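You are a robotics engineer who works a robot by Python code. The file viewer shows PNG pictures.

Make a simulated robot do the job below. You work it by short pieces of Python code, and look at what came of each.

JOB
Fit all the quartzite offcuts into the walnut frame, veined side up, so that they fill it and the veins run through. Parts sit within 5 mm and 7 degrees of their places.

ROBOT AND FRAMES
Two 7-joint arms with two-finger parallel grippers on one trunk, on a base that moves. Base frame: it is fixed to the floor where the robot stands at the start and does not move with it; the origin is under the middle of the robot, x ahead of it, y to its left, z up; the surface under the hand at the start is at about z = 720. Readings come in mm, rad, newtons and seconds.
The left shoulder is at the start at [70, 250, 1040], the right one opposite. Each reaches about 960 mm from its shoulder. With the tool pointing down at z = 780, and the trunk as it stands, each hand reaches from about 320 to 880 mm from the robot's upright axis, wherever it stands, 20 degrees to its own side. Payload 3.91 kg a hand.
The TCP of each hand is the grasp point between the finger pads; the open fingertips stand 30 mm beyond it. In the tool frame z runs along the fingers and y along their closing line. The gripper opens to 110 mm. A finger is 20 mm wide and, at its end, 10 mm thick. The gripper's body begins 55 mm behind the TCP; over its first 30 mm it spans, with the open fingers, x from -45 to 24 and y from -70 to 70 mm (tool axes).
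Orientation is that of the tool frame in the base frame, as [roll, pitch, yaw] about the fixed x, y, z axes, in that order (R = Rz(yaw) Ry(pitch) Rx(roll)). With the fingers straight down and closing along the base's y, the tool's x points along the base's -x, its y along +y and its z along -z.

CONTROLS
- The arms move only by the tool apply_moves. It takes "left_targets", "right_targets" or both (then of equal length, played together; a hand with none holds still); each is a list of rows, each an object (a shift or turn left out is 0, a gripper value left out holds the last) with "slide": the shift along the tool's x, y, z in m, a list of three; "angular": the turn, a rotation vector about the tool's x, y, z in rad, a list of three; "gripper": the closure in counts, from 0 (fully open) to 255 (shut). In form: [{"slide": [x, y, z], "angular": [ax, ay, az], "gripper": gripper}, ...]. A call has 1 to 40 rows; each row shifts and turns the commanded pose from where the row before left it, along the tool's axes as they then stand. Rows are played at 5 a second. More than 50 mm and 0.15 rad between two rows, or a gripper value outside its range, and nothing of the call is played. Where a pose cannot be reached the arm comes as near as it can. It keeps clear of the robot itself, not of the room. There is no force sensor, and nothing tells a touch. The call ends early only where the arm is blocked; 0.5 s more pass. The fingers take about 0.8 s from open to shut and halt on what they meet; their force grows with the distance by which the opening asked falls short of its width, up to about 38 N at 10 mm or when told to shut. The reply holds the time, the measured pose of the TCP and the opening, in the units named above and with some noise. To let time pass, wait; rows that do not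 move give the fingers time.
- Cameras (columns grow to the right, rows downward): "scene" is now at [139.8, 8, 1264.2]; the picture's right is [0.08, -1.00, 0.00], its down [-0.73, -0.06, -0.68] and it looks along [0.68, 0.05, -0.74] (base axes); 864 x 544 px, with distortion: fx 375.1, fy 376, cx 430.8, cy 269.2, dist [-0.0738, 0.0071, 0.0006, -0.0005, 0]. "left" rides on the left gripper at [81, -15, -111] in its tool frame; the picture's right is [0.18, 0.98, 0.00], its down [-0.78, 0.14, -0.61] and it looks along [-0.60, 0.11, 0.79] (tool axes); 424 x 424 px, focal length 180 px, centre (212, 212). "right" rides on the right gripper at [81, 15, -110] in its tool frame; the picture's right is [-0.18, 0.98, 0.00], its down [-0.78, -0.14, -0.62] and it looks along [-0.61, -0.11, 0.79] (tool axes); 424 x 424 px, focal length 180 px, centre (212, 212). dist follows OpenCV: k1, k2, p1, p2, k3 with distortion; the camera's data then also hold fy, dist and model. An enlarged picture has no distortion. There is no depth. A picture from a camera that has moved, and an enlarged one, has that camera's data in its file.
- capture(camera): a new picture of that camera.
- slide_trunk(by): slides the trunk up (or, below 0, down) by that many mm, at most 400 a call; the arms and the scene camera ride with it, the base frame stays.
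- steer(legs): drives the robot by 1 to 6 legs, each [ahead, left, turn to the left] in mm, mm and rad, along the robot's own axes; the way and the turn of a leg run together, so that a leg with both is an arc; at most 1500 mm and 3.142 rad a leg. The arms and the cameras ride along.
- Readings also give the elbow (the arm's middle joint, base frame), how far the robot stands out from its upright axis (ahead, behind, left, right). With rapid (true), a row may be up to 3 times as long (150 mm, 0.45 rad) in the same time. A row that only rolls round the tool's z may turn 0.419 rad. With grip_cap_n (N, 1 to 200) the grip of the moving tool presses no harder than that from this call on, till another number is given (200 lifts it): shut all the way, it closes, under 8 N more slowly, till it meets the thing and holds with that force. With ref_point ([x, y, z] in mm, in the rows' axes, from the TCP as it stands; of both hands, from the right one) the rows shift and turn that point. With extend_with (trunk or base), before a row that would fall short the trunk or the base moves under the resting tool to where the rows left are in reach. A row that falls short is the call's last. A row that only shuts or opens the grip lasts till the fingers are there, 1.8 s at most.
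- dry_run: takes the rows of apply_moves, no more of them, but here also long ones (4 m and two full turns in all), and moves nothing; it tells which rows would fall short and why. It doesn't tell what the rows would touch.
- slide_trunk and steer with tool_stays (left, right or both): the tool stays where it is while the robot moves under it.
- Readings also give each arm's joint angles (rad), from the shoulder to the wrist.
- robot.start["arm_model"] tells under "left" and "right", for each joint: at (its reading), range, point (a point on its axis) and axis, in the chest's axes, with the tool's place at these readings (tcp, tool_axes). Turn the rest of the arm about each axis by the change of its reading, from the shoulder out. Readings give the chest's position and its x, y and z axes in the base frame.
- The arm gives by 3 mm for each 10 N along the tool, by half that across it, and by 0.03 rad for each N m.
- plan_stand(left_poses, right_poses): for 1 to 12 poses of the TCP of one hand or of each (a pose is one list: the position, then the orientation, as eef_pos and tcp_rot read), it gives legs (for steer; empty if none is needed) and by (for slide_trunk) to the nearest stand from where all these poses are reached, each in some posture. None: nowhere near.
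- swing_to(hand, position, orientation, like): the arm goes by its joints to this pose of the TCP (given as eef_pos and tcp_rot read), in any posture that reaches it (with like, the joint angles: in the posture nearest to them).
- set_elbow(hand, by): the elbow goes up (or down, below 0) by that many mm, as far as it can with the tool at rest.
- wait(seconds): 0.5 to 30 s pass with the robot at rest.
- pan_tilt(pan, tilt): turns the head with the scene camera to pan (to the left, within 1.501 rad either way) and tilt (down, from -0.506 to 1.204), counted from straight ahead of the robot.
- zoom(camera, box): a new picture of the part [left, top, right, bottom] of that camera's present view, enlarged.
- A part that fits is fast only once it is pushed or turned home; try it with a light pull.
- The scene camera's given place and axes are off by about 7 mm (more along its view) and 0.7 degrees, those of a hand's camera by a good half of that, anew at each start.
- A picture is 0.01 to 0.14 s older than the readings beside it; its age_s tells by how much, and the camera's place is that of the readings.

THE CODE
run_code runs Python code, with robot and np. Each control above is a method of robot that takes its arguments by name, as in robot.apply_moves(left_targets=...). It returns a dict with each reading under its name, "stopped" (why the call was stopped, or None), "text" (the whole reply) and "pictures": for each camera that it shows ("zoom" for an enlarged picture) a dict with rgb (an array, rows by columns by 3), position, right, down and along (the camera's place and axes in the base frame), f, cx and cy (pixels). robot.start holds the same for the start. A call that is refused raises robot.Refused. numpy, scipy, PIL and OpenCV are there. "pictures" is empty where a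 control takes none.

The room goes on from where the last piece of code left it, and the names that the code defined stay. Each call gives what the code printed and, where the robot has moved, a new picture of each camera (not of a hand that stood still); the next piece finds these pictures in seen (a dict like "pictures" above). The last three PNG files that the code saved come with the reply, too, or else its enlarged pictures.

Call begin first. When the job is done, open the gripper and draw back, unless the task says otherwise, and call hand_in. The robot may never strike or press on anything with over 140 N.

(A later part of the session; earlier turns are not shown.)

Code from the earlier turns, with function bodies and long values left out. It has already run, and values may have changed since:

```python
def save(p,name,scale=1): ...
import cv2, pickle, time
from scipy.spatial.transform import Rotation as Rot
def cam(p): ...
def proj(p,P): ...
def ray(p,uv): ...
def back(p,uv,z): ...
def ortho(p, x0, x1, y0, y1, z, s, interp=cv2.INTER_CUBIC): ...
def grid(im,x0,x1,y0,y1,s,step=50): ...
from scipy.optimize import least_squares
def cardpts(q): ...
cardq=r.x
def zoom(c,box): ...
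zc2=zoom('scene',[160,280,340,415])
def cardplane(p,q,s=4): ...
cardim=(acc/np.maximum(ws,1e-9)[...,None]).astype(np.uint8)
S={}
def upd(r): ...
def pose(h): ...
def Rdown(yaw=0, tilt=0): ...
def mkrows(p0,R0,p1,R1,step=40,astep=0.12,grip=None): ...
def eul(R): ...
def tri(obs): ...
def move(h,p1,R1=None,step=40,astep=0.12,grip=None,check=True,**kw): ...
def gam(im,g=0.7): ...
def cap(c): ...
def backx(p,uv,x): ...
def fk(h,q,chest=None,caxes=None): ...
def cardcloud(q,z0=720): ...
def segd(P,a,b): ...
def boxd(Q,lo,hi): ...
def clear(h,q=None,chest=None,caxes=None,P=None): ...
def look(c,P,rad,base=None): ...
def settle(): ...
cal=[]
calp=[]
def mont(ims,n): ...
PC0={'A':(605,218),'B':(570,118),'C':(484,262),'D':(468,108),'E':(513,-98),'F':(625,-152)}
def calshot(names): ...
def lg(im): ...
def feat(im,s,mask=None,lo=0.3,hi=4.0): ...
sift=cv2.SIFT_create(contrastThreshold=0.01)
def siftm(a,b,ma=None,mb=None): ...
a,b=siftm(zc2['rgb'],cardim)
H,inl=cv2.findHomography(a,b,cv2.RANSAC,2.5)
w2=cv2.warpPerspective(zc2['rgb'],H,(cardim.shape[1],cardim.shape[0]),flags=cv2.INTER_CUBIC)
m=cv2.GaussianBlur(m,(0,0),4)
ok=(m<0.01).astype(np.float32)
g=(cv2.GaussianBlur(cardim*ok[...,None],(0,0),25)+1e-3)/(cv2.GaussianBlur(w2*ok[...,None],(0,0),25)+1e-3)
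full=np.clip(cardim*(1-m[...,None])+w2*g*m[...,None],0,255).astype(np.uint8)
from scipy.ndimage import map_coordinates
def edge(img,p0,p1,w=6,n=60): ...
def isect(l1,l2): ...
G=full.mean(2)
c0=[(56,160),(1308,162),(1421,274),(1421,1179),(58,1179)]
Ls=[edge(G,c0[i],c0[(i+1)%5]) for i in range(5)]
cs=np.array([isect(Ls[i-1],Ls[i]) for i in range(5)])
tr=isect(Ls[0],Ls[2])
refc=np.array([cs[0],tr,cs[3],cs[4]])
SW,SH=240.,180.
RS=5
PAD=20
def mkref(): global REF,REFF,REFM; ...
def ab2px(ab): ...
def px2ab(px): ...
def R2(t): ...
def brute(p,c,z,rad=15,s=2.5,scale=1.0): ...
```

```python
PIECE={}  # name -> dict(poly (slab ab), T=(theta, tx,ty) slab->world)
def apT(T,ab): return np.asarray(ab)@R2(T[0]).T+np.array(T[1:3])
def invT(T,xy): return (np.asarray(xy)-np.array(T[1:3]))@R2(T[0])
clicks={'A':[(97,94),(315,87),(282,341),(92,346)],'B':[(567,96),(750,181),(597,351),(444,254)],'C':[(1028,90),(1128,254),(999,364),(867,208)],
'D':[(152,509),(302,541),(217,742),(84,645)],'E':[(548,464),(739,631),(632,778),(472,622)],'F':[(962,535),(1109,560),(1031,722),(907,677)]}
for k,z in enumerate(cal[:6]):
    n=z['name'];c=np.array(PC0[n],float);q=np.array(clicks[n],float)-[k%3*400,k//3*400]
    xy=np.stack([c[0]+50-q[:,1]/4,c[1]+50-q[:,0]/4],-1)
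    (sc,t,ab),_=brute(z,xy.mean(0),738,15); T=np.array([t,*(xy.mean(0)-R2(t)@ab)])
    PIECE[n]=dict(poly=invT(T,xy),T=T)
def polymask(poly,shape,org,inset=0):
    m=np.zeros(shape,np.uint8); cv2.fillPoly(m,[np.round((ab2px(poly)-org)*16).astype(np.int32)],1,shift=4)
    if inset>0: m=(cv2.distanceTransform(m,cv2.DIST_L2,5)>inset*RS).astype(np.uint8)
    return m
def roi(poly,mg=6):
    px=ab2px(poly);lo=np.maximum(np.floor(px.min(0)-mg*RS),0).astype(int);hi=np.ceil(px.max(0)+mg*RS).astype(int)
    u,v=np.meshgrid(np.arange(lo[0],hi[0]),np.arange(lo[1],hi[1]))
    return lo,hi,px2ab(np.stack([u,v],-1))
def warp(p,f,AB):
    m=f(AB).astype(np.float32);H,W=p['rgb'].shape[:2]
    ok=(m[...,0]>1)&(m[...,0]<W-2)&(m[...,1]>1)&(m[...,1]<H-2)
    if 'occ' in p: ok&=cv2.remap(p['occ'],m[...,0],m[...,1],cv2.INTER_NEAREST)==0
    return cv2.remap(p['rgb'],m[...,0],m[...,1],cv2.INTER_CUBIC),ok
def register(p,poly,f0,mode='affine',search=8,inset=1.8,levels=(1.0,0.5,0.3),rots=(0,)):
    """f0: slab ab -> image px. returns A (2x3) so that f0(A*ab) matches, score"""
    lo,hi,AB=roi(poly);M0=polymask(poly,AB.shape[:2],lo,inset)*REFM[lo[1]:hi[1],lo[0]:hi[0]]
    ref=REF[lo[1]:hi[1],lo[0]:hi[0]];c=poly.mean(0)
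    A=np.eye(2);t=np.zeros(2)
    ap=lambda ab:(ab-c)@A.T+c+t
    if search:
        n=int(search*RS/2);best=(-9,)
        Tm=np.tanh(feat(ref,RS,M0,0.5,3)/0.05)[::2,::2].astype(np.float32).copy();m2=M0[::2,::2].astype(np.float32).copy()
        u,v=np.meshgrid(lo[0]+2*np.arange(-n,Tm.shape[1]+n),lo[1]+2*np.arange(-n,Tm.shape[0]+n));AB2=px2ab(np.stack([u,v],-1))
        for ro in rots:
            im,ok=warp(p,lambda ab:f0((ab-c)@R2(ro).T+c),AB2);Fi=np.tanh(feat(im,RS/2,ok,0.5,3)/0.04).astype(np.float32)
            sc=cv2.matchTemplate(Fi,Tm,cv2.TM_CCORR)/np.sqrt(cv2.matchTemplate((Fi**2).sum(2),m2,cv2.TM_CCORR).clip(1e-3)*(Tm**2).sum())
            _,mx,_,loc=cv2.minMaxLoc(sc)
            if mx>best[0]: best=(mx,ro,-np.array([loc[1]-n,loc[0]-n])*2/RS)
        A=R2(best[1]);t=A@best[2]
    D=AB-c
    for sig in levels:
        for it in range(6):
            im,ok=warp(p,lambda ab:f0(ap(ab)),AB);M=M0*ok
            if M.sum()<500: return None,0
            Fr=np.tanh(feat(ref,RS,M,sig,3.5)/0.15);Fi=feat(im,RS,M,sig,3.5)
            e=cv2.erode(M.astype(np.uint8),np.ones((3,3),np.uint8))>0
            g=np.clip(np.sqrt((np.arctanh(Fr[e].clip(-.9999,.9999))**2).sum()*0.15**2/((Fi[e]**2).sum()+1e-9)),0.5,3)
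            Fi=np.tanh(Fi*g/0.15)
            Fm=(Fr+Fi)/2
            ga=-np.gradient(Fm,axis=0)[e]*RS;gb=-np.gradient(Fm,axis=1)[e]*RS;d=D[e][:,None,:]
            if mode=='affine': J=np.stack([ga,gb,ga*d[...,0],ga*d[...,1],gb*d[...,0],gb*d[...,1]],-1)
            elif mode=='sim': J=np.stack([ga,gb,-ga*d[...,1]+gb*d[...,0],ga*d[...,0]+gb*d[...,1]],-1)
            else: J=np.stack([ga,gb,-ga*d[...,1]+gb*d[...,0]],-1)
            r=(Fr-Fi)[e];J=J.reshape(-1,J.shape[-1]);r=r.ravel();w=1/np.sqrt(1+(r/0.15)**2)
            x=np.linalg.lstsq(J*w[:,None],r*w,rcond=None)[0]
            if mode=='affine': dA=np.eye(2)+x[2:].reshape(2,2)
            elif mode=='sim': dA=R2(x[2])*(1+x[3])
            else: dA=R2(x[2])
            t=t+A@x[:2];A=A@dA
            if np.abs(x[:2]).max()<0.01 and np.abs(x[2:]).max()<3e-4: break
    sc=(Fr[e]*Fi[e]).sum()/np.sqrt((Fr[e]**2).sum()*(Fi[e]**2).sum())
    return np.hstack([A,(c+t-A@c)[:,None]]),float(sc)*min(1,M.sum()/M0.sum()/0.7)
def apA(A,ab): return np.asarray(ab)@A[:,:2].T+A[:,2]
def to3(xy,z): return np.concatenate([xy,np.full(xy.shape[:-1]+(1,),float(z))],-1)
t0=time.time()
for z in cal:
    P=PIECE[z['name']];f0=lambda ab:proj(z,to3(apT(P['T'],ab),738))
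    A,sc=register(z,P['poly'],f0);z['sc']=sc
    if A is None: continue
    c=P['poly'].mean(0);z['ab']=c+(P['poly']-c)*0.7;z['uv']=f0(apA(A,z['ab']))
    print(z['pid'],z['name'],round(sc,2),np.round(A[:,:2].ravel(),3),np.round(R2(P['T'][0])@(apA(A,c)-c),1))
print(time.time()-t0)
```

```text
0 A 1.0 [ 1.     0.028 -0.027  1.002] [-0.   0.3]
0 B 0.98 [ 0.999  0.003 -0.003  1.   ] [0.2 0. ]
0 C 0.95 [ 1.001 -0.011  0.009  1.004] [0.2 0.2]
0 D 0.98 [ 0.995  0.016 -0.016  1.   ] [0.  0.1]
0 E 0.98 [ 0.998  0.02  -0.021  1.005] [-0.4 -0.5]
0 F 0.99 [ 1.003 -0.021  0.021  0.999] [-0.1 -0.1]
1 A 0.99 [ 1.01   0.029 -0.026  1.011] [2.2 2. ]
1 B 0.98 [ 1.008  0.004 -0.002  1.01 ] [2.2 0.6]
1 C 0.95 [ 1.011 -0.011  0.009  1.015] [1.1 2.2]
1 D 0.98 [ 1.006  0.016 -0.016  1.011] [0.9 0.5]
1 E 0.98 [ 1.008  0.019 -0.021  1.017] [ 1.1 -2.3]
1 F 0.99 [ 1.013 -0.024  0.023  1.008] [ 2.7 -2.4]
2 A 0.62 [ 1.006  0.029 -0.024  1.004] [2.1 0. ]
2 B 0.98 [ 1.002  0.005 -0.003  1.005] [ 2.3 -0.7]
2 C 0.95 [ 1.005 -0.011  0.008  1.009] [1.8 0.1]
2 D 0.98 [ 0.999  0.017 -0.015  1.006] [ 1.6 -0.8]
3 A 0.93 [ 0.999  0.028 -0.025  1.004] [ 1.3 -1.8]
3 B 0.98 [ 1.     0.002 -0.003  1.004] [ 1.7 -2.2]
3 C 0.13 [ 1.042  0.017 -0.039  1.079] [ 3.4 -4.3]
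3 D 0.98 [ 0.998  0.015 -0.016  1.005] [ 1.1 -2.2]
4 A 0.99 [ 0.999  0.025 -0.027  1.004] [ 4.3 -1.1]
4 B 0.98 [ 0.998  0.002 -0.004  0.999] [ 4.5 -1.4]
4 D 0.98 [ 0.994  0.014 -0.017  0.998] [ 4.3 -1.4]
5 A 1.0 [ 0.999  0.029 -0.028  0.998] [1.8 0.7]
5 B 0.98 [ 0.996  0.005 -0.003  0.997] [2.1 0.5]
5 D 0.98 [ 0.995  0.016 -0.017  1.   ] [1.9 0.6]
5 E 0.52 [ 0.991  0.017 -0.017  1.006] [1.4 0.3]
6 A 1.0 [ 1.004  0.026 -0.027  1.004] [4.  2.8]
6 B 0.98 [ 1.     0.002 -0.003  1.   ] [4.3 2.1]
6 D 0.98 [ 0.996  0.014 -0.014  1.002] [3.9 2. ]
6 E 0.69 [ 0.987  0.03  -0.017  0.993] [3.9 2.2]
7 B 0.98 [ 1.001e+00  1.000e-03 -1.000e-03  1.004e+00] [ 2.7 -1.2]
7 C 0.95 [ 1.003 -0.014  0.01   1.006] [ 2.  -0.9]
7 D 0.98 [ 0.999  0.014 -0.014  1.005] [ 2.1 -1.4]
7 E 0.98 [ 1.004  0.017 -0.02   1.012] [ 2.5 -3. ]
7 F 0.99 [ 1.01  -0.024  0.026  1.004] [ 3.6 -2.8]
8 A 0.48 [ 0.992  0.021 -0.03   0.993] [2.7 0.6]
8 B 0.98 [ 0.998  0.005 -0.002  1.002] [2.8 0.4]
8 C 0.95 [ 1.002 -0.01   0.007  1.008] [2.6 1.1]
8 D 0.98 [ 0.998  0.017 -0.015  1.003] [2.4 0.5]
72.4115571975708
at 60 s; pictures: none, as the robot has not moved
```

```python
seenp=set()
for z in cal:
    if z['pid'] in seenp: continue
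    seenp.add(z['pid']);t,R=z['tcp'];c,Rc=cam(z)
    print(z['pid'],np.round(R.T@(c-t),2),np.round(Rot.from_matrix(R.T@Rc.T).as_rotvec(),4))
good=[z for z in cal if z['sc']>0.9];names='ABCDEF';NP=len(calp)
def orth(Rc): u,s,vt=np.linalg.svd(Rc);return u@vt
def corr(p,he,d=None):
    c,Rc=cam(p);Rc=orth(Rc);q=dict(p)
    c=c+Rc.T@he[:3];Rc=Rot.from_rotvec(he[3:6]).as_matrix().T@Rc
    if d is not None:
        t=p['tcp'][0];Rd=Rot.from_rotvec(d[3:]).as_matrix();c=t+Rd@(c-t)+d[:3];Rc=Rc@Rd.T
    q['position']=c;q['right'],q['down'],q['along']=Rc
    if len(he)>6: q['f']=p['f']*(1+he[6])
    return q
def unpack(x): return x[:7],x[7],x[8:10],x[10:28].reshape(6,3),x[28:30],x[30:].reshape(NP,6)
def res(x,sp=1.0,sr=0.003):
    he,zt,k,Ts,sl,ds=unpack(x);out=[]
    for z in good:
        q=corr(z,he,ds[z['pid']]);xy=apT(Ts[names.index(z['name'])],z['ab']*k);P=to3(xy,zt);P[:,2]+=(xy-[550,100])@sl
        dist=np.linalg.norm(P.mean(0)-q['position'])
        out.append(((proj(q,P)-z['uv'])*dist/z['f']/0.04).ravel())
    out+= [ds[:,:3].ravel()/sp,ds[:,3:].ravel()/sr,he[:3]/4,he[3:6]/0.008,[he[6]/0.003],sl/0.003]
    return np.concatenate(out)
x0=np.concatenate([np.zeros(7),[738,1,1],np.concatenate([PIECE[n]['T'] for n in names]),[0,0],np.zeros(NP*6)])
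sol=least_squares(res,x0,x_scale='jac');he,zt,k,Ts,sl,ds=unpack(sol.x)
cov=np.linalg.inv(sol.jac.T@sol.jac);sd=np.sqrt(np.diag(cov))
np.set_printoptions(suppress=True,precision=4,linewidth=150)
print(he,sd[:7]);print(zt,k,sd[7:10],sl);print(ds);print(np.sqrt(np.mean(sol.fun[:len(good)*8]**2)))
```

```text
0 [  82.66  -14.33 -110.83] [-0.5507 -0.4594  1.3372]
1 [  82.64  -13.98 -113.94] [-0.5528 -0.4607  1.3368]
2 [  81.23  -14.89 -110.05] [-0.5532 -0.461   1.3373]
3 [  83.35  -12.27 -110.74] [-0.5497 -0.4614  1.3376]
4 [  82.03  -13.92 -109.67] [-0.5502 -0.4621  1.3366]
5 [  81.4   -14.13 -110.54] [-0.5489 -0.4617  1.3392]
6 [  79.81  -14.22 -108.83] [-0.5505 -0.4616  1.3351]
7 [  80.93  -14.46 -110.77] [-0.5497 -0.4607  1.3361]
8 [  81.17  -14.19 -109.5 ] [-0.5525 -0.4606  1.3351]
[-1.2429  0.5529  2.2309 -0.0046  0.0043 -0.0037 -0.    ] [0.6667 1.4296 1.849  0.0014 0.0032 0.0041 0.0003]
740.8022651787069 [0.9867 0.9897] [2.5036 0.0042 0.0042] [0.0014 0.0011]
[[-0.3478 -1.0329 -1.3411  0.0003 -0.0007  0.0006]
 [-0.2075 -0.6306 -2.1996  0.0003 -0.0009 -0.0002]
 [ 0.0267  0.7348  0.4855 -0.0017  0.0022  0.0003]
 [ 1.0495  0.7338  0.2578  0.0009  0.      0.0002]
 [-0.5466 -0.3639  0.2988 -0.0009  0.0014  0.001 ]
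 [ 0.4726  0.5434  1.6029  0.0008  0.0002  0.0009]
 [-0.1133 -0.1551  0.3335 -0.0016  0.0002 -0.0017]
 [-0.2975  0.7301 -0.2722  0.0007 -0.0005 -0.0009]
 [-0.035  -0.5598  0.8344 -0.0015 -0.0003  0.0003]]
1.3010613937312352
at 60 s; pictures: none, as the robot has not moved
```

```python
tg=[([580,110,900.],0,0),([570,118,830],0,0),([560,100,850],0.9,0),([560,60,900],1.4,0),([560,110,850],-0.8,0),([540,100,900],-1.5,0),([520,90,900],0,0.4),([520,100,830],0,0)]
def T4(p,R): T=np.eye(4);T[:3,:3]=R;T[:3,3]=p;return T
cmd=[T4(*calp[0])]
for i,(P,y,tl) in enumerate(tg): cmd.append(cmd[-1]@np.linalg.inv(T4(*calp[i]))@T4(np.array(P,float),Rdown(y,tl)))
for i in range(NP): print(cmd[i][:3,3]-calp[i][0],Rot.from_matrix(cmd[i][:3,:3]@calp[i][1].T).as_rotvec())
HE0=T4([81.3,-14.5,-110.6],Rot.from_rotvec([-0.551,-0.461,1.3368]).as_matrix())
def atpose(p,Tt,HE):
    Tc=Tt@HE;q=dict(p);q['position']=Tc[:3,3];q['right'],q['down'],q['along']=Tc[:3,:3].T;return q
def dT(d): return T4(d[:3],Rot.from_rotvec(d[3:6]).as_matrix())
def wd(T,d):
    T=T.copy();T[:3,:3]=Rot.from_rotvec(d[3:]).as_matrix()@T[:3,:3];T[:3,3]+=d[:3];return T
camT={z['pid']:T4(cam(z)[0],orth(cam(z)[1]).T)@np.linalg.inv(HE0) for z in cal}
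def res2(x):
    he,zt,k,Ts,sl,ds=unpack(x);out=[];HE=dT(he)@HE0
    TT=[wd(T4(*calp[i]),ds[i]) for i in range(NP)]
    for z in good:
        q=atpose(z,TT[z['pid']],HE);xy=apT(Ts[names.index(z['name'])],z['ab']*k);P=to3(xy,zt)
        dist=np.linalg.norm(P.mean(0)-q['position'])
        out.append(((proj(q,P)-z['uv'])*dist/z['f']/0.05).ravel())
    for i in range(NP):
        out+=[ds[i,:3]/1.0,ds[i,3:]/0.002,(TT[i][:3,3]-camT[i][:3,3])/1.0,Rot.from_matrix(TT[i][:3,:3]@camT[i][:3,:3].T).as_rotvec()/0.002]
    out+= [he[:3]/4,he[3:6]/0.008,[he[6]/0.003],sl/0.003]
    return np.concatenate(out)
sol=least_squares(res2,x0,x_scale='jac');he,zt,k,Ts,sl,ds=unpack(sol.x)
sd=np.sqrt(np.diag(np.linalg.inv(sol.jac.T@sol.jac)))
print(he,sd[:7]);print(zt,k,sd[7:10]);print(np.sqrt(np.mean(sol.fun[:len(good)*8]**2)))
TT=[wd(T4(*calp[i]),ds[i]) for i in range(NP)]
def df(A,B): return np.concatenate([A[:3,3]-B[:3,3],1000*Rot.from_matrix(A[:3,:3]@B[:3,:3].T).as_rotvec()])
for nm,L in (('tcp',[T4(*c) for c in calp]),('cam',camT),('cmd',cmd)):
    E=np.array([df(TT[i],L[i]) for i in range(NP)]);print(nm,'mean',E.mean(0).round(2),'sd',E.std(0).round(2))
print(E.round(2))
```

```text
[0. 0. 0.] [0. 0. 0.]
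[ 0.7 -0.7  2.3] [-0.0006 -0.002  -0.0006]
[-0.9603 -2.3346 -0.8228] [-0.0012 -0.004  -0.0012]
[-0.851  -1.1006  0.353 ] [-0.0048 -0.007  -0.0008]
[ 1.361  -2.3531 -0.8603] [-0.0021 -0.0028  0.0006]
[ 0.0744 -2.6582  1.1466] [ 0.0005 -0.0011 -0.0028]
[ 0.2877 -4.124  -1.6824] [-0.0015 -0.0018 -0.0022]
[-0.8323 -2.6849 -0.3021] [ 0.      0.0001 -0.0002]
[ 0.7601 -4.3841 -0.7018] [-0.0046 -0.0018  0.0034]
[-2.0516  0.3282  0.4114 -0.0011 -0.0034 -0.0051  0.    ] [0.4301 0.3501 1.7369 0.0005 0.0006 0.0032 0.003 ]
740.0749655539106 [0.992 0.995] [1.8998 0.003  0.003 ]
1.0526112058281631
tcp mean [-0.29 -0.06 -0.04 -0.32  0.65  0.02] sd [0.58 0.64 0.79 1.17 1.03 0.99]
cam mean [ 0.29  0.06  0.04 -0.6   0.6  -0.02] sd [0.6  0.61 0.91 1.1  1.03 0.83]
cmd mean [-0.35  2.2   0.03  1.26  2.92  0.44] sd [1.   1.4  0.45 1.89 2.27 0.87]
[[-1.06 -0.45 -0.28  0.83  0.93  0.69]
 [-1.72  0.7  -1.03  2.05  0.61  0.63]
 [ 1.45  2.73  0.57  1.17  4.72  1.1 ]
 [-0.28  1.5  -0.2   4.75  7.64 -0.09]
 [-1.59  1.56  0.39  1.18  4.21 -0.1 ]
 [ 0.1   3.46  0.06 -0.66  2.76  1.11]
 [-0.39  2.87  0.31 -1.5   3.78  1.89]
 [ 0.91  3.24  0.17 -0.13  0.56  0.01]
 [-0.58  4.2   0.26  3.68  1.04 -1.29]]
at 60 s; pictures: none, as the robot has not moved
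```

```python
HE=dT(he)@HE0
def grip(h,g,**kw):
    r=upd(robot.apply_moves(**{h+'_targets':[{'gripper':int(g)}]},**kw)); return S[h+'_finger_gap']
fing=[]
for g in (0,90,180):
    grip('left',g);settle()
    b=cap('left');b=dict(b)
    Tt=T4(*pose('left'));q=atpose(b,Tt,HE);gap=S['left_finger_gap']
    for sg in(-1,1):
        P=(Tt@np.array([0,sg*(gap/2+3),20,1]))[:3];uv=proj(q,P)
        z=dict(zoom('left',[uv[0]-36,uv[1]-36,uv[0]+36,uv[1]+36]));z['gap']=gap;z['sg']=sg;fing.append(z)
    print(g,gap)
ims=[]
for z in fing:
    q=atpose(z,np.eye(4),HE);im=cv2.resize(z['rgb'],None,fx=1.2,fy=1.2,interpolation=cv2.INTER_CUBIC)
    for x in(-10,10):
        for dy in(0,10):
            uv=(proj(q,np.array([x,z['sg']*(z['gap']/2+dy),30.]))+0.5)*1.2-0.5;cv2.circle(im,tuple(np.round(uv).astype(int)),2,(255,0,0),-1)
    ims.append(im)
save(mont([ims[i] for i in(0,2,4,1,3,5)],3),'a.png')
```

```text
0 110.0
90 70.9
180 32.3
at 63 s; pictures: scene, left, a.png
```

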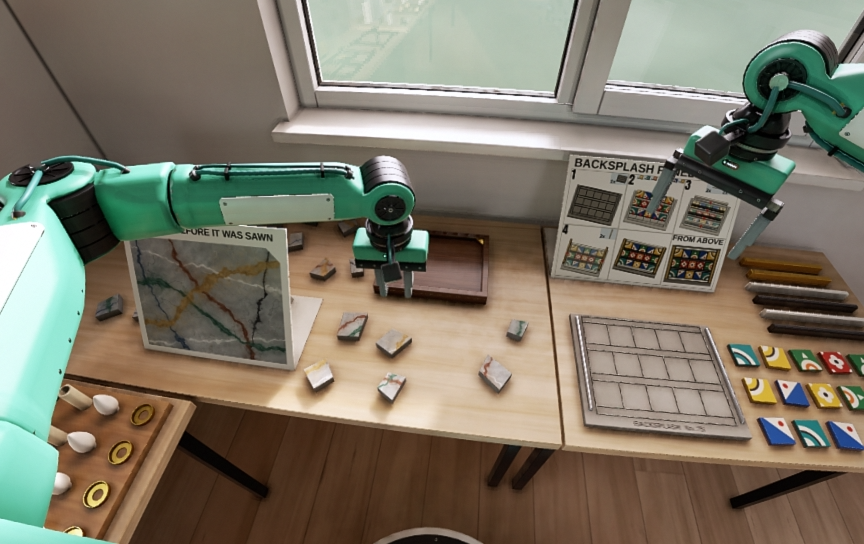

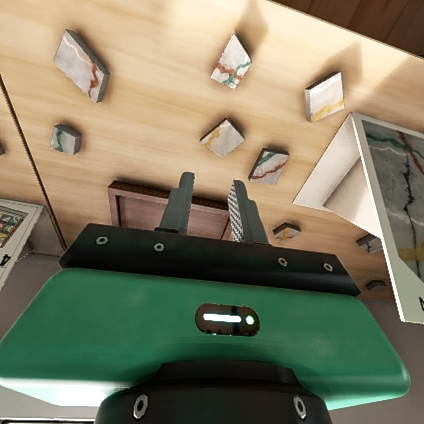

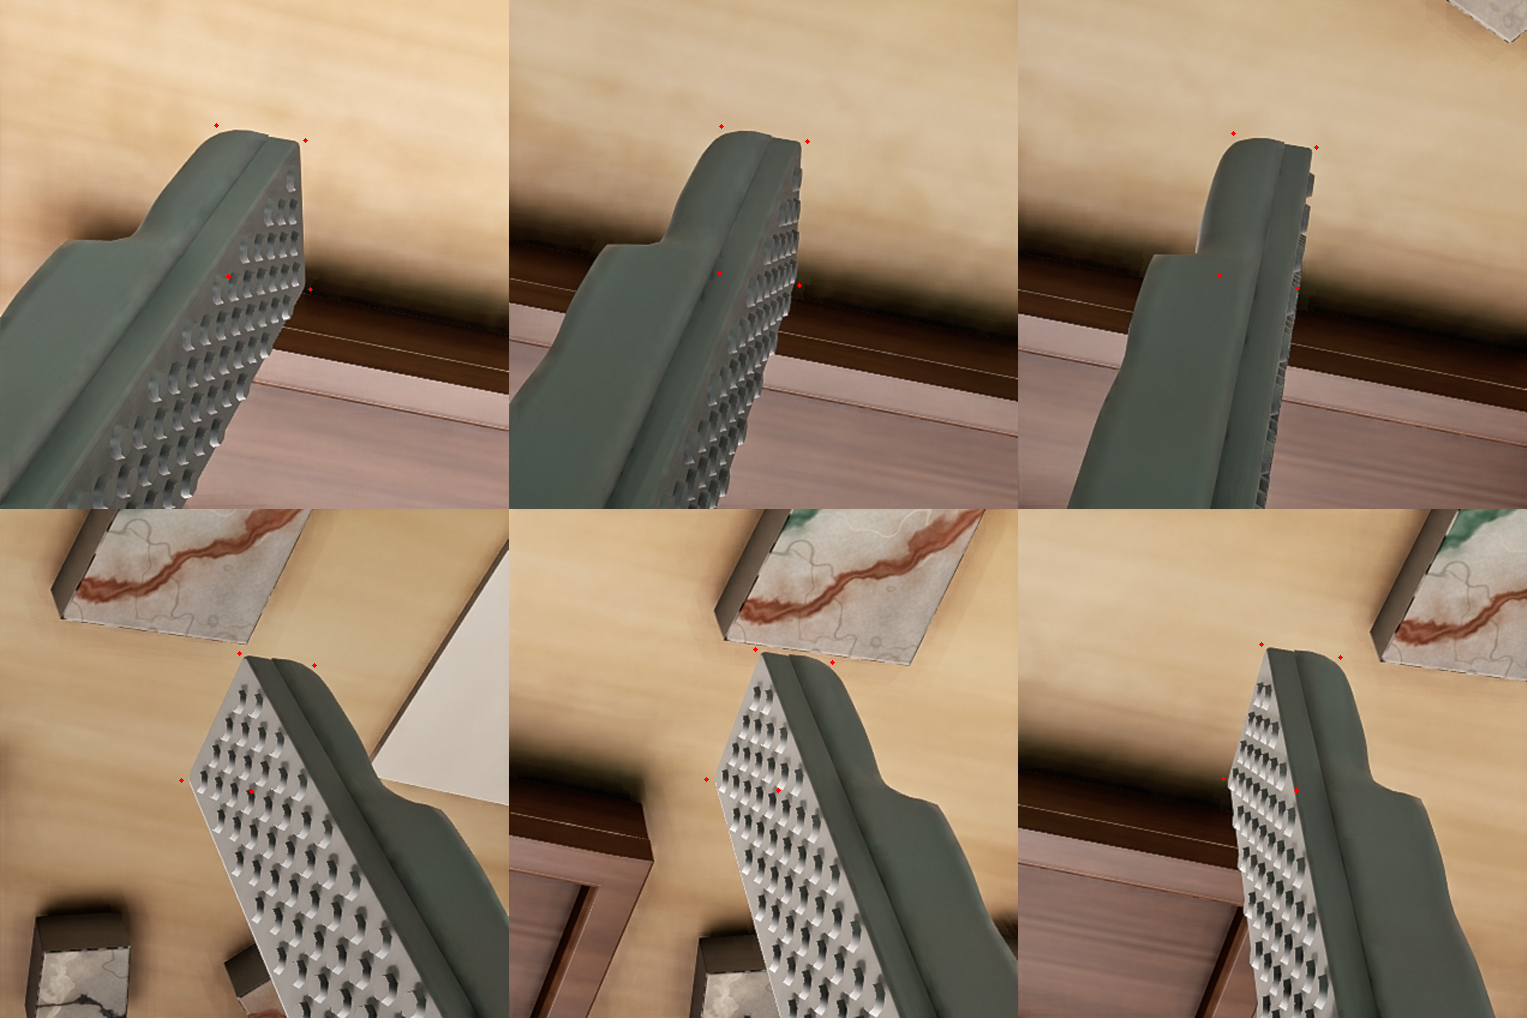

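```python
grip('left',0)
move('right',[400,-400,1150.],Rdown(-0.8,0))
r=upd(robot.steer(legs=[[110,0,-0.25]]));print(r['text'],clear('left'))
```

```text
right at [ 398.6 -400.  1149.5] err [1.4 0.  0.5] [-0.     0.002 -0.   ] gap 109.9
time: 67.5
left_eef_pos: [674.6, -57.0, 948.2]
left_tcp_rot: [-3.141, -0.001, 2.9]
left_finger_gap: 110.0
left_joint angles: [1.506, 0.546, -1.696, 1.789, 1.478, -1.424, 1.258]
left_elbow: [624.9, 311.0, 1196.0]
right_eef_pos: [400.6, -498.7, 1148.9]
right_tcp_rot: [3.139, 0.0, 2.096]
right_finger_gap: 109.9
right_joint angles: [1.824, 1.445, -1.461, 2.227, -1.323, 1.831, -1.525]
right_elbow: [83.7, -672.2, 1242.2]
trunk travel left (down, up): [-655.0, 285.0]
robot x, y, heading: [108.1, -12.1, -0.241]
stands out: [608.0, 290.0, 510.0, 720.0]
chest position: [113.4, -16.3, 1220.6]
chest axes: [[0.9697, -0.2443, -0.0043], [0.2443, 0.9697, 0.0014], [0.0038, -0.0024, 1.0]]
head pan, tilt: [0.08, 0.82] {'upper': 135, 'fore': 143, 'wrist': 323, 'hand': 266}
at 68 s; pictures: scene, right, left
```

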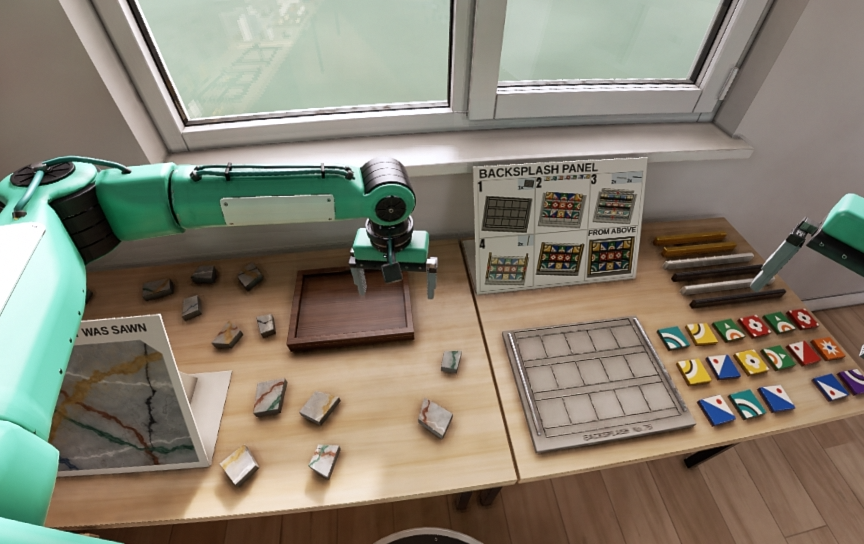

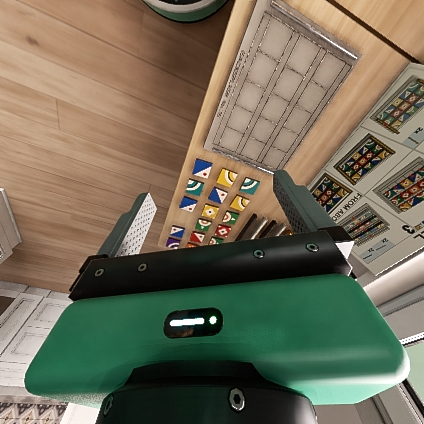

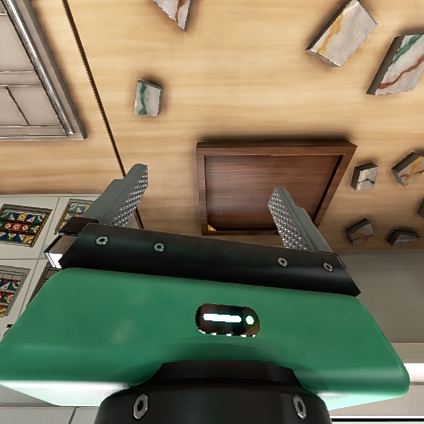

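```python
def avgT(Ts):
    return T4(np.mean([T[:3,3] for T in Ts],0),Rot.from_matrix([T[:3,:3] for T in Ts]).mean().as_matrix())
def tcpest(p):
    return avgT([T4(*pose('left')),T4(cam(p)[0],orth(cam(p)[1]).T)@np.linalg.inv(HE0)])
def fix(p):
    Tt=tcpest(p);q=atpose(p,Tt,HE);q['Tt']=Tt;q['gap']=S['left_finger_gap'];q['cam']='left';return q
def lcap(): return fix(cap('left'))
def lzoom(b,P,rad):
    z=look('left',P,rad,b);q=atpose(z,b['Tt'],HE);q['Tt']=b['Tt'];return q
def go(P,R=None,seg=130,minc=25,quiet=False,**kw):
    h='left';p0,R0=pose(h);P=np.array(P,float)
    if R is None:R=R0
    rows=mkrows(p0,R0,P,R,kw.pop('step',40),kw.pop('astep',0.13),kw.pop('grip',None))
    d=robot.dry_run(left_targets=rows)
    if 'every row is in reach' not in d['text']: raise RuntimeError(d['text'])
    i=0
    while i<len(rows):
        c=min(clear(h).values())
        n=int(np.clip((c-minc)/35,1,40))
        r=upd(robot.apply_moves(left_targets=rows[i:i+n],**kw));i+=n
        if r['stopped']: raise RuntimeError('stopped '+str(r['stopped'])+r['text'])
        c2=min(clear(h).values())
        if c2<minc and c2<c-2: raise RuntimeError('near card %s'%clear(h))
    if not quiet: print('at',pose(h)[0],'err',np.round(P-pose(h)[0],1),clear(h))
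    return r
upd(robot.slide_trunk(by=50))
fr=[]
go([850,50,960],Rdown(0));settle();b=lcap();fr.append(lzoom(b,[820,50,745],175))
for P in([735,180],[730,-80],[915,175],[905,-85]): fr.append(lzoom(b,[*P,745],50))
save(grid(ortho(fr[0],680,960,-130,230,750,3.5),680,960,-130,230,3.5,20),'a.png')
save(mont([f['rgb'] for f in fr[1:]],2),'b.png',1.3)
```

```text
at [850.2  48.5 962.4] err [-0.2  1.5 -2.4] {'upper': 167, 'fore': 165, 'wrist': 288, 'hand': 237}
at 72 s; pictures: scene, right, left, a.png, b.png
```

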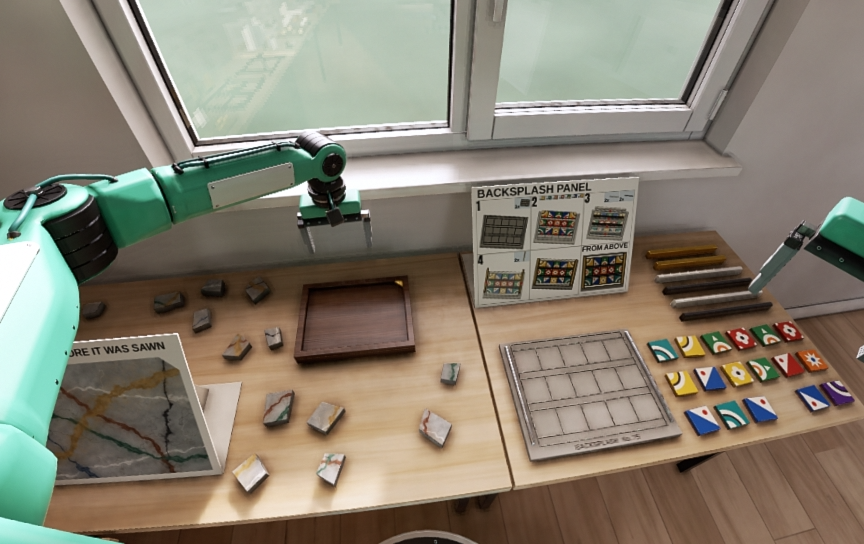

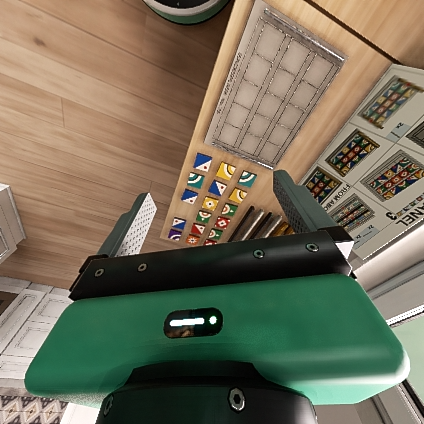

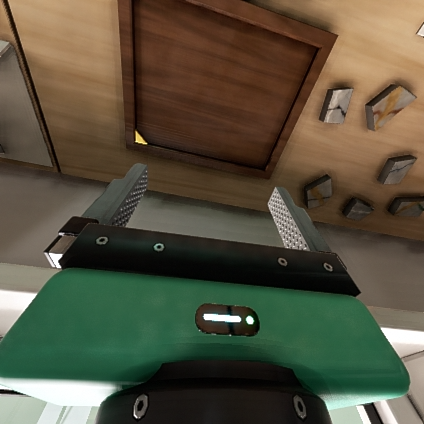

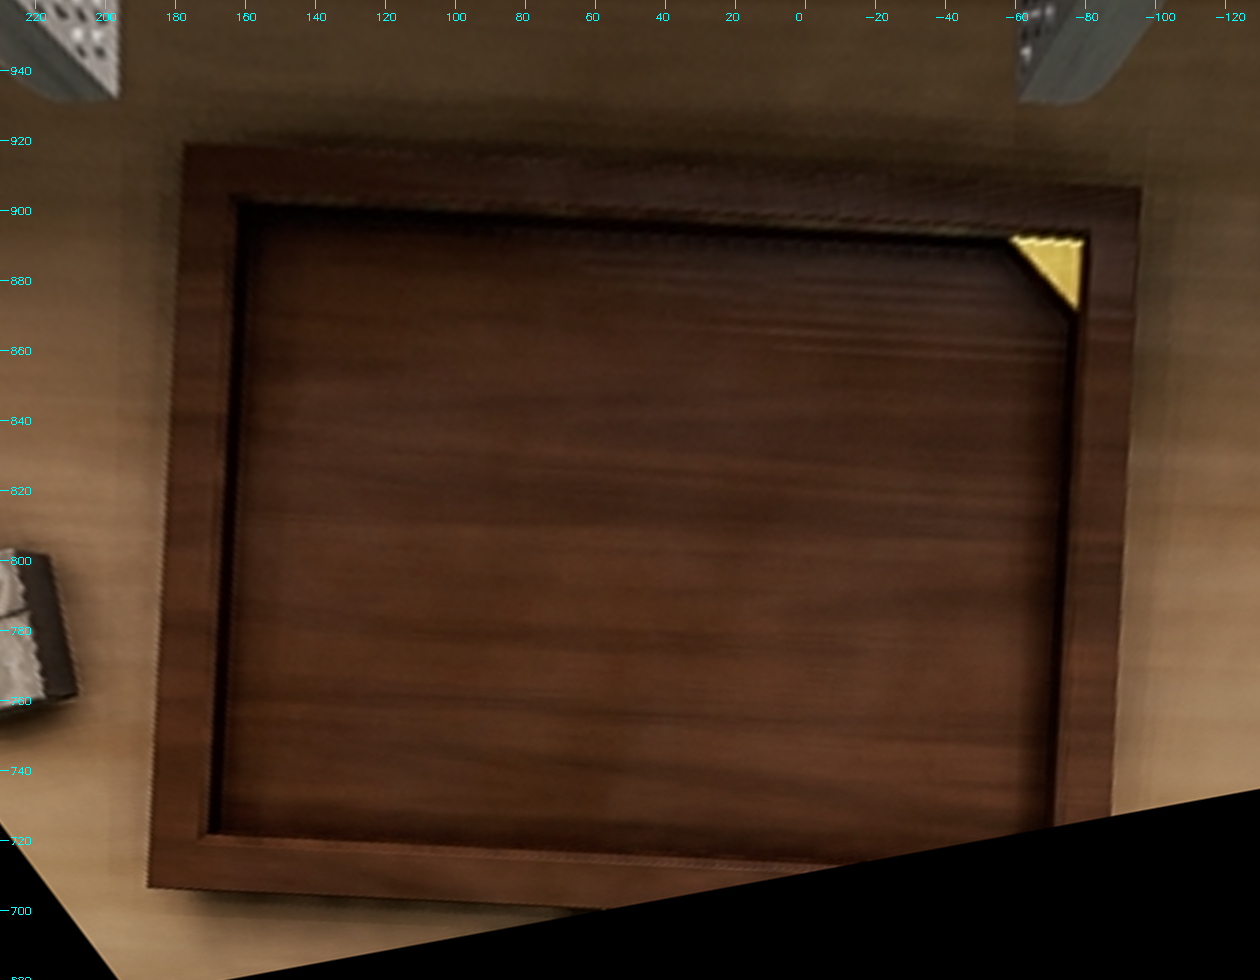

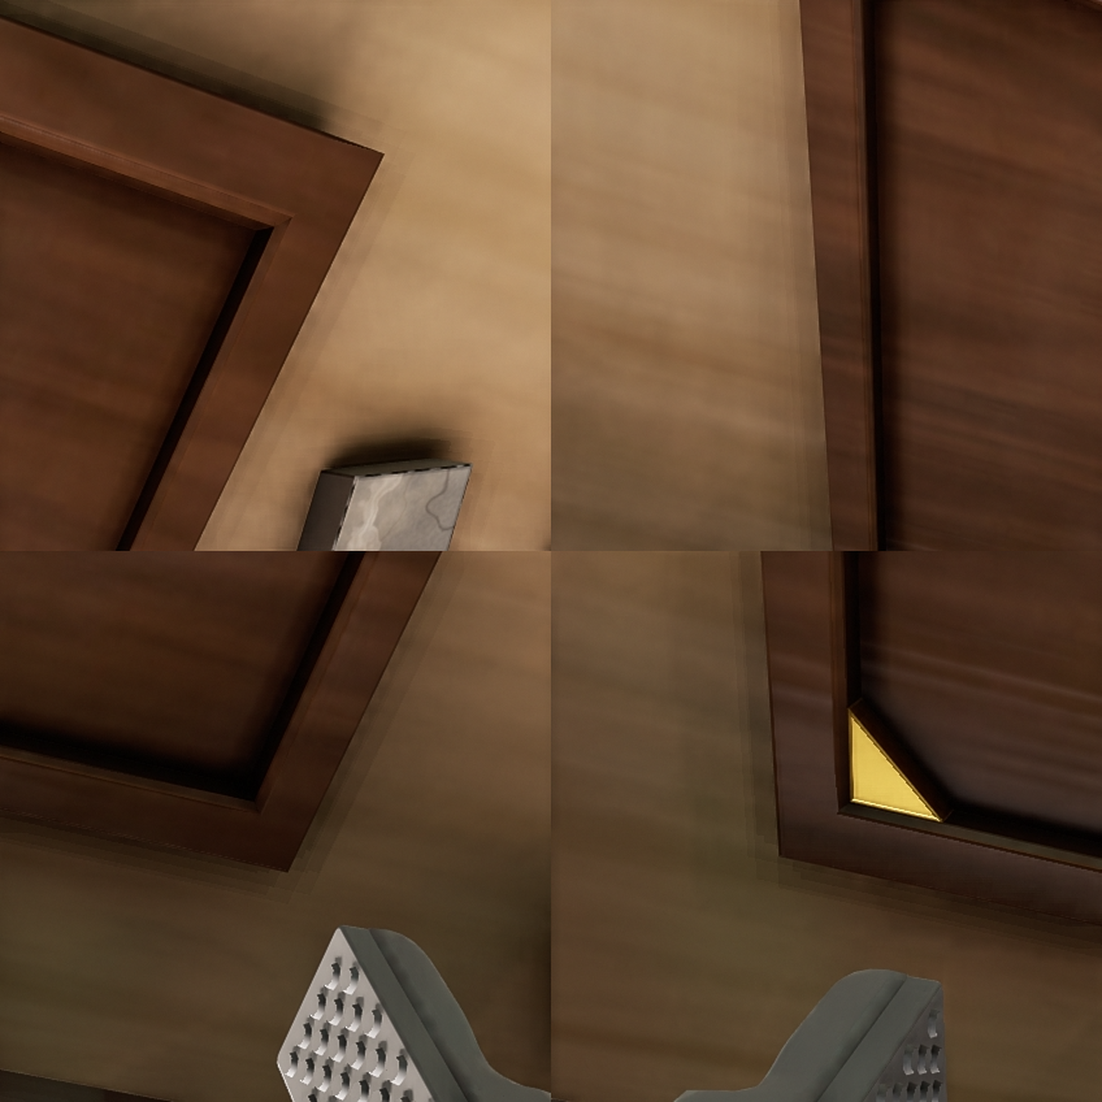

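```python
FC=[(707,187),(696,-87),(919,177),(907,-96)]
frv=[]
def frshot():
    settle();b=lcap();L=[]
    for k,P in enumerate(FC):
        P=np.array(P)*0.9+0.1*np.array([807,45]);uv=proj(b,np.array([*P,748.]))
        if 15<uv[0]<409 and 15<uv[1]<235:
            z=lzoom(b,[*P,748],42);z['k']=k;L.append(z)
    frv.append((b,L))
go([780,50,900],Rdown(0));frshot()
go([720,110,830],Rdown(0));frshot()
go([830,-20,830],Rdown(0));frshot()
go([790,60,880],Rdown(1.4));frshot()
go([790,50,880],Rdown(-1.5));frshot()
ims=[]
for i,(b,L) in enumerate(frv):
    for z in L:
        im=gam(z['rgb'],0.55).copy();cv2.putText(im,f"{i},{z['k']}",(5,20),0,0.6,(0,255,255),1);ims.append(im)
print(len(ims));save(mont(ims[:9],3),'a.png',1.15);save(mont(ims[9:],3),'b.png',1.15)
```

```text
at [779.8  50.4 900.2] err [ 0.2 -0.4 -0.2] {'upper': 144, 'fore': 122, 'wrist': 240, 'hand': 190}
at [719.7 111.9 825.6] err [ 0.3 -1.9  4.4] {'upper': 130, 'fore': 60, 'wrist': 160, 'hand': 113}
at [831.  -21.  832.5] err [-1.   1.  -2.5] {'upper': 105, 'fore': 112, 'wrist': 328, 'hand': 280}
at [789.   59.1 879.3] err [1.  0.9 0.7] {'upper': 119, 'fore': 95, 'wrist': 235, 'hand': 202}
at [790.4  49.6 880.3] err [-0.4  0.4 -0.3] {'upper': 138, 'fore': 115, 'wrist': 245, 'hand': 180}
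13
at 98 s; pictures: scene, left, a.png, b.png
```

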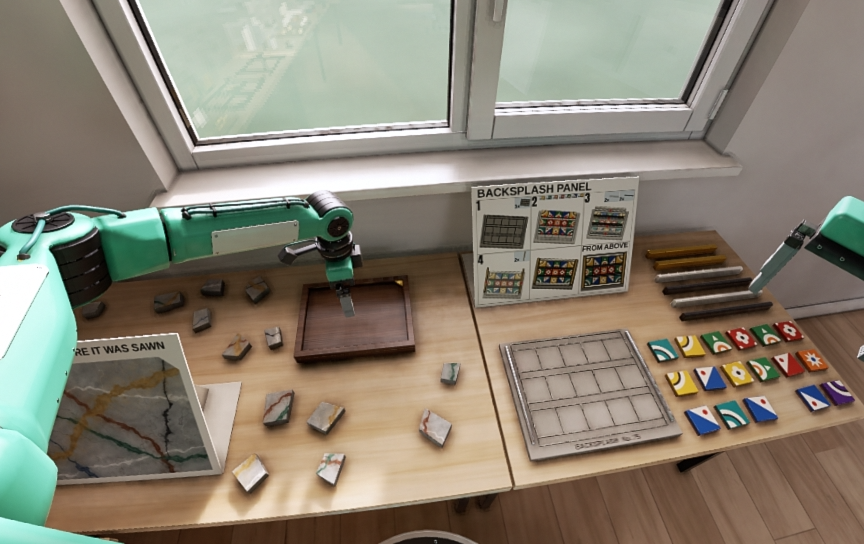

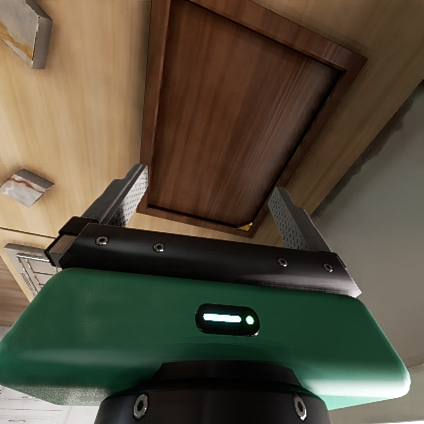

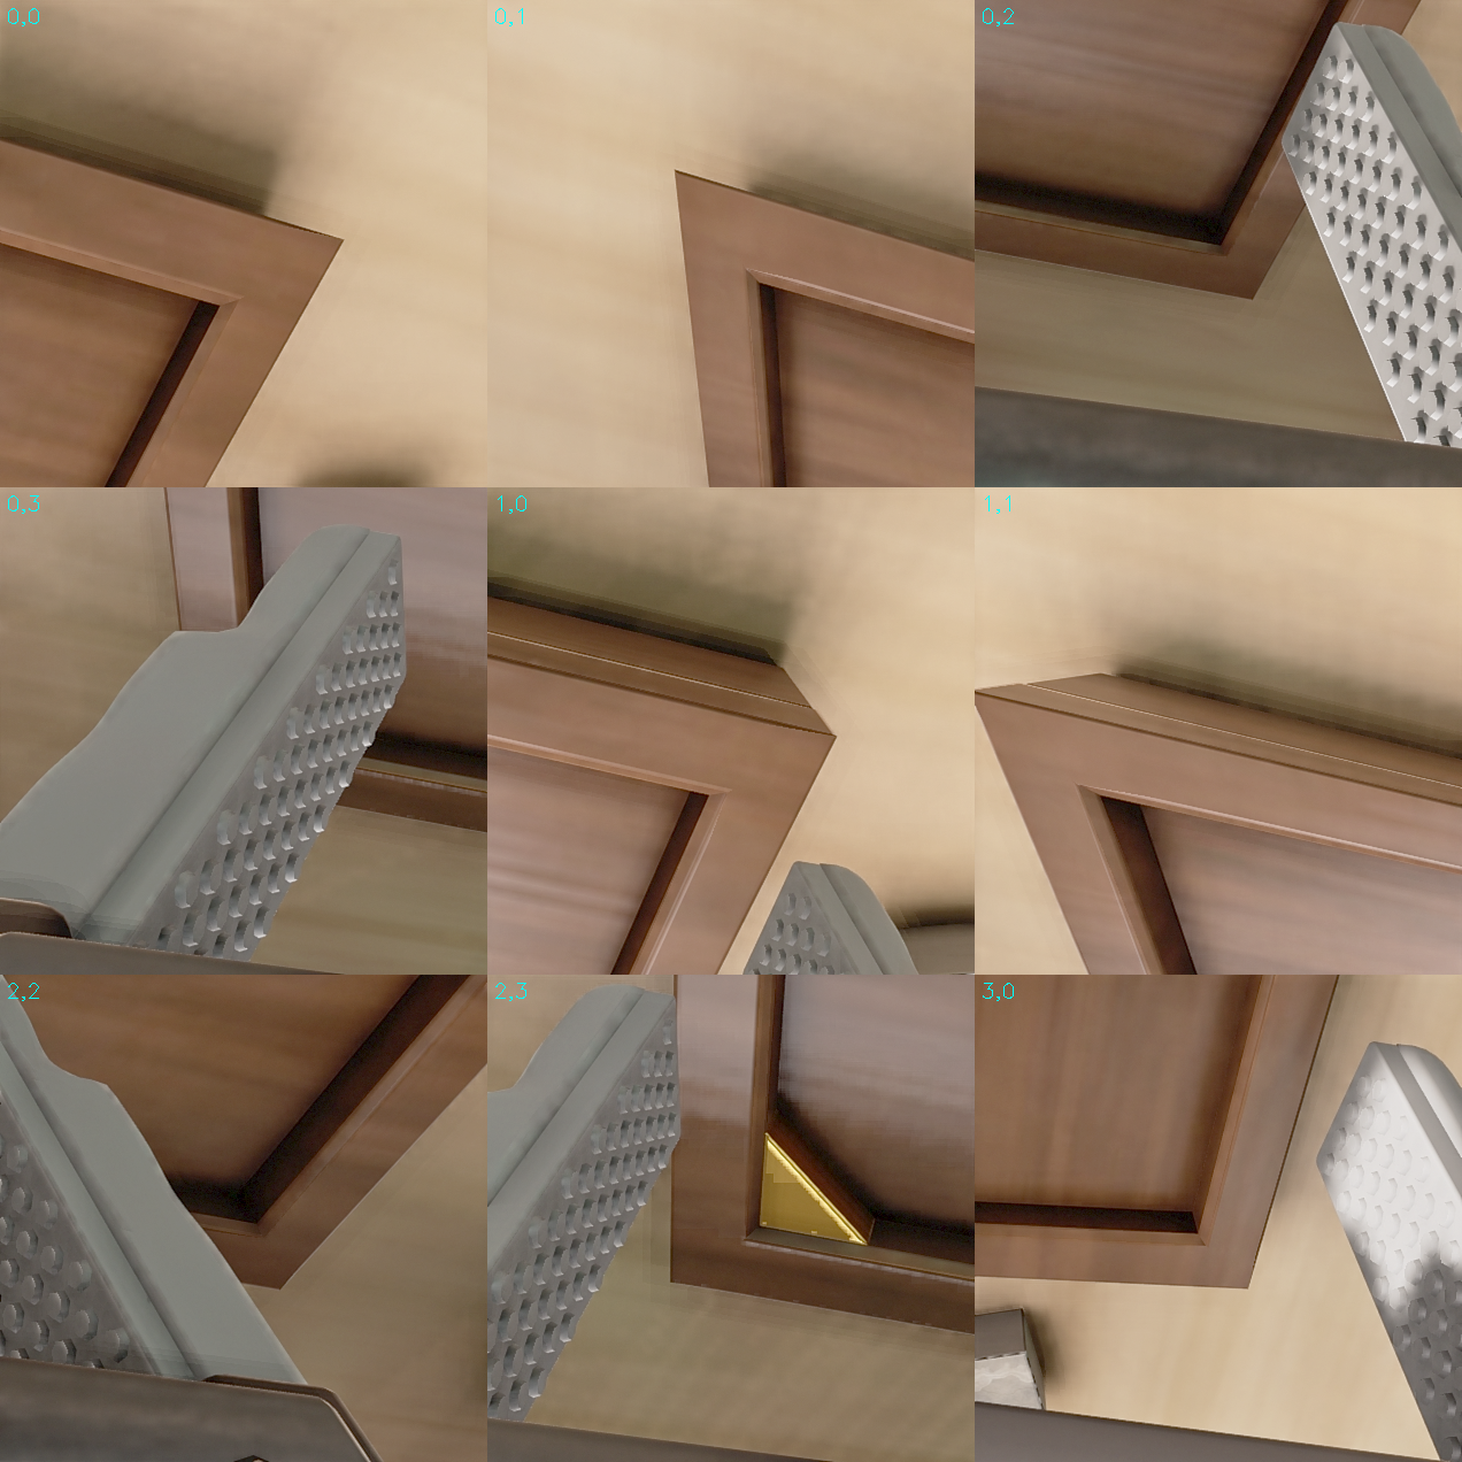

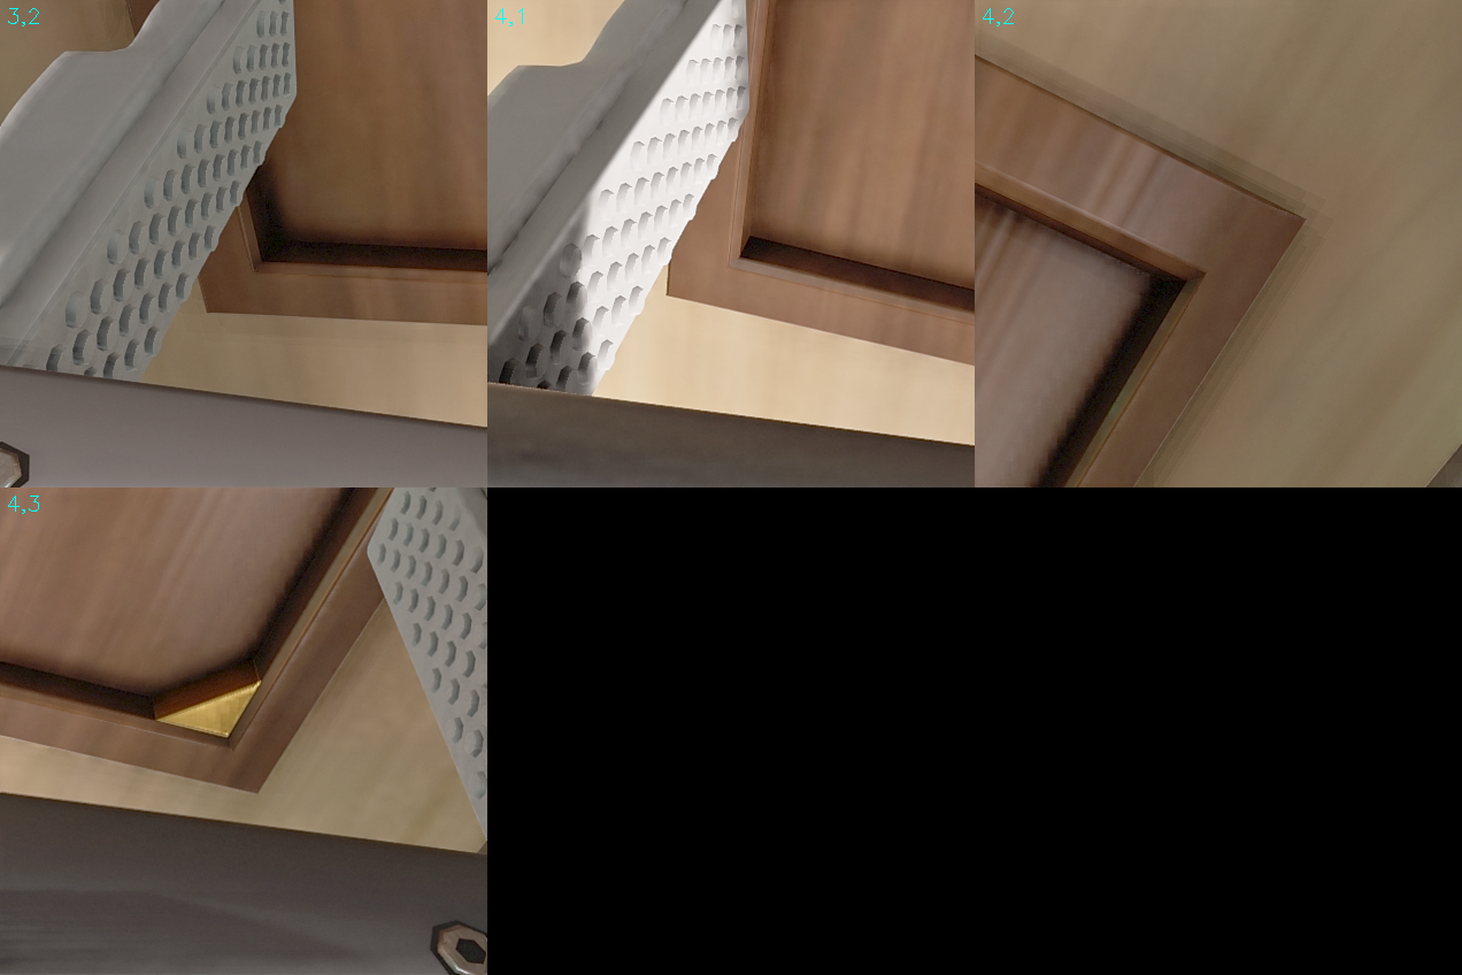

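```python
tiles=[(i,z) for i,(b,L) in enumerate(frv) for z in L]
ck={0:dict(O=(343,240),C=(241,298),I=(219,305)),1:dict(O=(675,171),C=(746,268),I=(761,284)),2:dict(O=(1253,298),C=(1228,254),I=(1221,244)),
4:dict(O=(836,737),C=(731,791),I=(708,795),S=(811,705),B=(783,667)),5:dict(C=(1079,785),I=(1100,796),S=(1027,683),B=(1102,673)),6:dict(O=(281,1288),I=(258,1222),F=(241,1190)),
7:dict(O=(671,1281),C=(746,1240)),8:dict(O=(1248,1288),C=(1204,1245),I=(1198,1232),F=(1193,1213)),9:dict(O=(208,312),C=(254,272),I=(262,262)),10:dict(O=(668,294),C=(729,266),I=(741,257),F=(749,237)),
11:dict(O=(1305,219),C=(1205,273),I=(1186,282)),12:dict(O=(259,792),C=(230,746))}
obs=[]
for t,d in ck.items():
    i,z=tiles[t];tt=t%9
    for nm,uv in d.items(): obs.append((i,z,z['k'],nm,(np.array(uv)+0.5)/1.15-0.5-np.array([tt%3,tt//3])*424))
for k,d in {0:dict(O=(383,155),C=(292,217),I=(273,227)),2:dict(O=(288,871),C=(259,810),I=(256,800)),3:dict(O=(779,856),C=(838,813))}.items():
    for nm,uv in d.items(): obs.append((5,fr[1+k],k,nm,(np.array(uv)+0.5)/1.3-0.5-np.array([k%2,k//2])*424))
SG=np.array([[-1,1],[-1,-1],[1,1],[1,-1]])
def fpt(x,k,nm):
    T=x[:3];H,W,zt,rim,ch,chz,fl,se,bo=x[3:12]
    ex,z={'O':(rim,zt),'C':(ch,zt),'I':(0,zt-chz),'F':(0,zt-fl),'S':(rim,zt-se),'B':(rim,zt-bo)}[nm]
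    return np.array([*apT(T,SG[k]*(np.array([H,W])/2+ex)),z])
def res3(x):
    ds=x[12:].reshape(6,6);out=[]
    for i,z,k,nm,uv in obs:
        q=atpose(z,wd(z['Tt'],ds[i]),HE);out.append((proj(q,fpt(x,k,nm))-uv)/1.0)
    return np.concatenate(out+[ds[:,:3].ravel()/0.8,ds[:,3:].ravel()/0.0015])
s3=least_squares(res3,np.concatenate([[-0.045,807,45,180,240,750,16,2.5,2.5,12,12,30],np.zeros(36)]),x_scale='jac')
sd=np.sqrt(np.diag(np.linalg.inv(s3.jac.T@s3.jac)))
for n,v,s in zip('th x y H W zt rim ch chz floor seam bottom'.split(),s3.x,sd): print(n,round(v,3),round(s,3))
print(s3.x[12:].reshape(6,6),np.round(s3.fun[:2*len(obs)],1))
```

```text
th -0.046 0.001
x 806.441 0.446
y 46.737 0.35
H 179.457 0.694
W 239.501 0.945
zt 753.465 0.984
rim 15.511 0.099
ch 2.157 0.083
chz 1.701 0.189
floor 10.222 0.28
seam 12.62 0.279
bottom 31.006 0.328
[[-0.4204 -0.2269  0.1739  0.0002 -0.0008  0.0004]
 [ 0.2405 -0.0759  0.7277  0.0011  0.0001  0.0002]
 [ 0.2141 -0.4599  0.2493  0.0007 -0.0004 -0.0013]
 [-0.3529 -0.2238  0.2272 -0.      0.0004 -0.0002]
 [ 0.3401  0.8255 -0.6742 -0.0002 -0.0018  0.0004]
 [-0.0214  0.1611 -0.7039  0.0012 -0.0004  0.0005]] [-0.  -0.7 -1.2 -0.1  0.6  0.3  0.7 -0.   0.2  0.2 -0.8 -0.6  0.4  0.1 -0.5  1.   0.8 -0.1 -0.4 -0.6 -3.   0.2  0.4  0.3  2.   0.7  1.3 -0.5 -1.6
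 -0.5  0.1  0.4  1.2  0.3  0.2  0.   0.8 -1.2  0.6 -1.1 -1.5  3.2  0.2  0.9 -0.3 -1.5 -0.3 -0.1  1.6 -0.1 -0.3  1.2 -0.8 -0.7  0.2  0.1 -0.8  0.2
  0.5 -0.6  0.1  0.4  0.  -0.3  0.1 -0.3  1.8 -1.  -0.3  0.3  0.3 -0.5 -0.6 -1.1 -2.5  0.6  1.2  1.8 -0.4 -0.7 -0.7 -0.4  0.2 -0.  -0.  -0.2  1.1
  2.2 -1.4  0.1  0.7  0.3  0.7 -1.2]
at 98 s; pictures: none, as the robot has not moved
```

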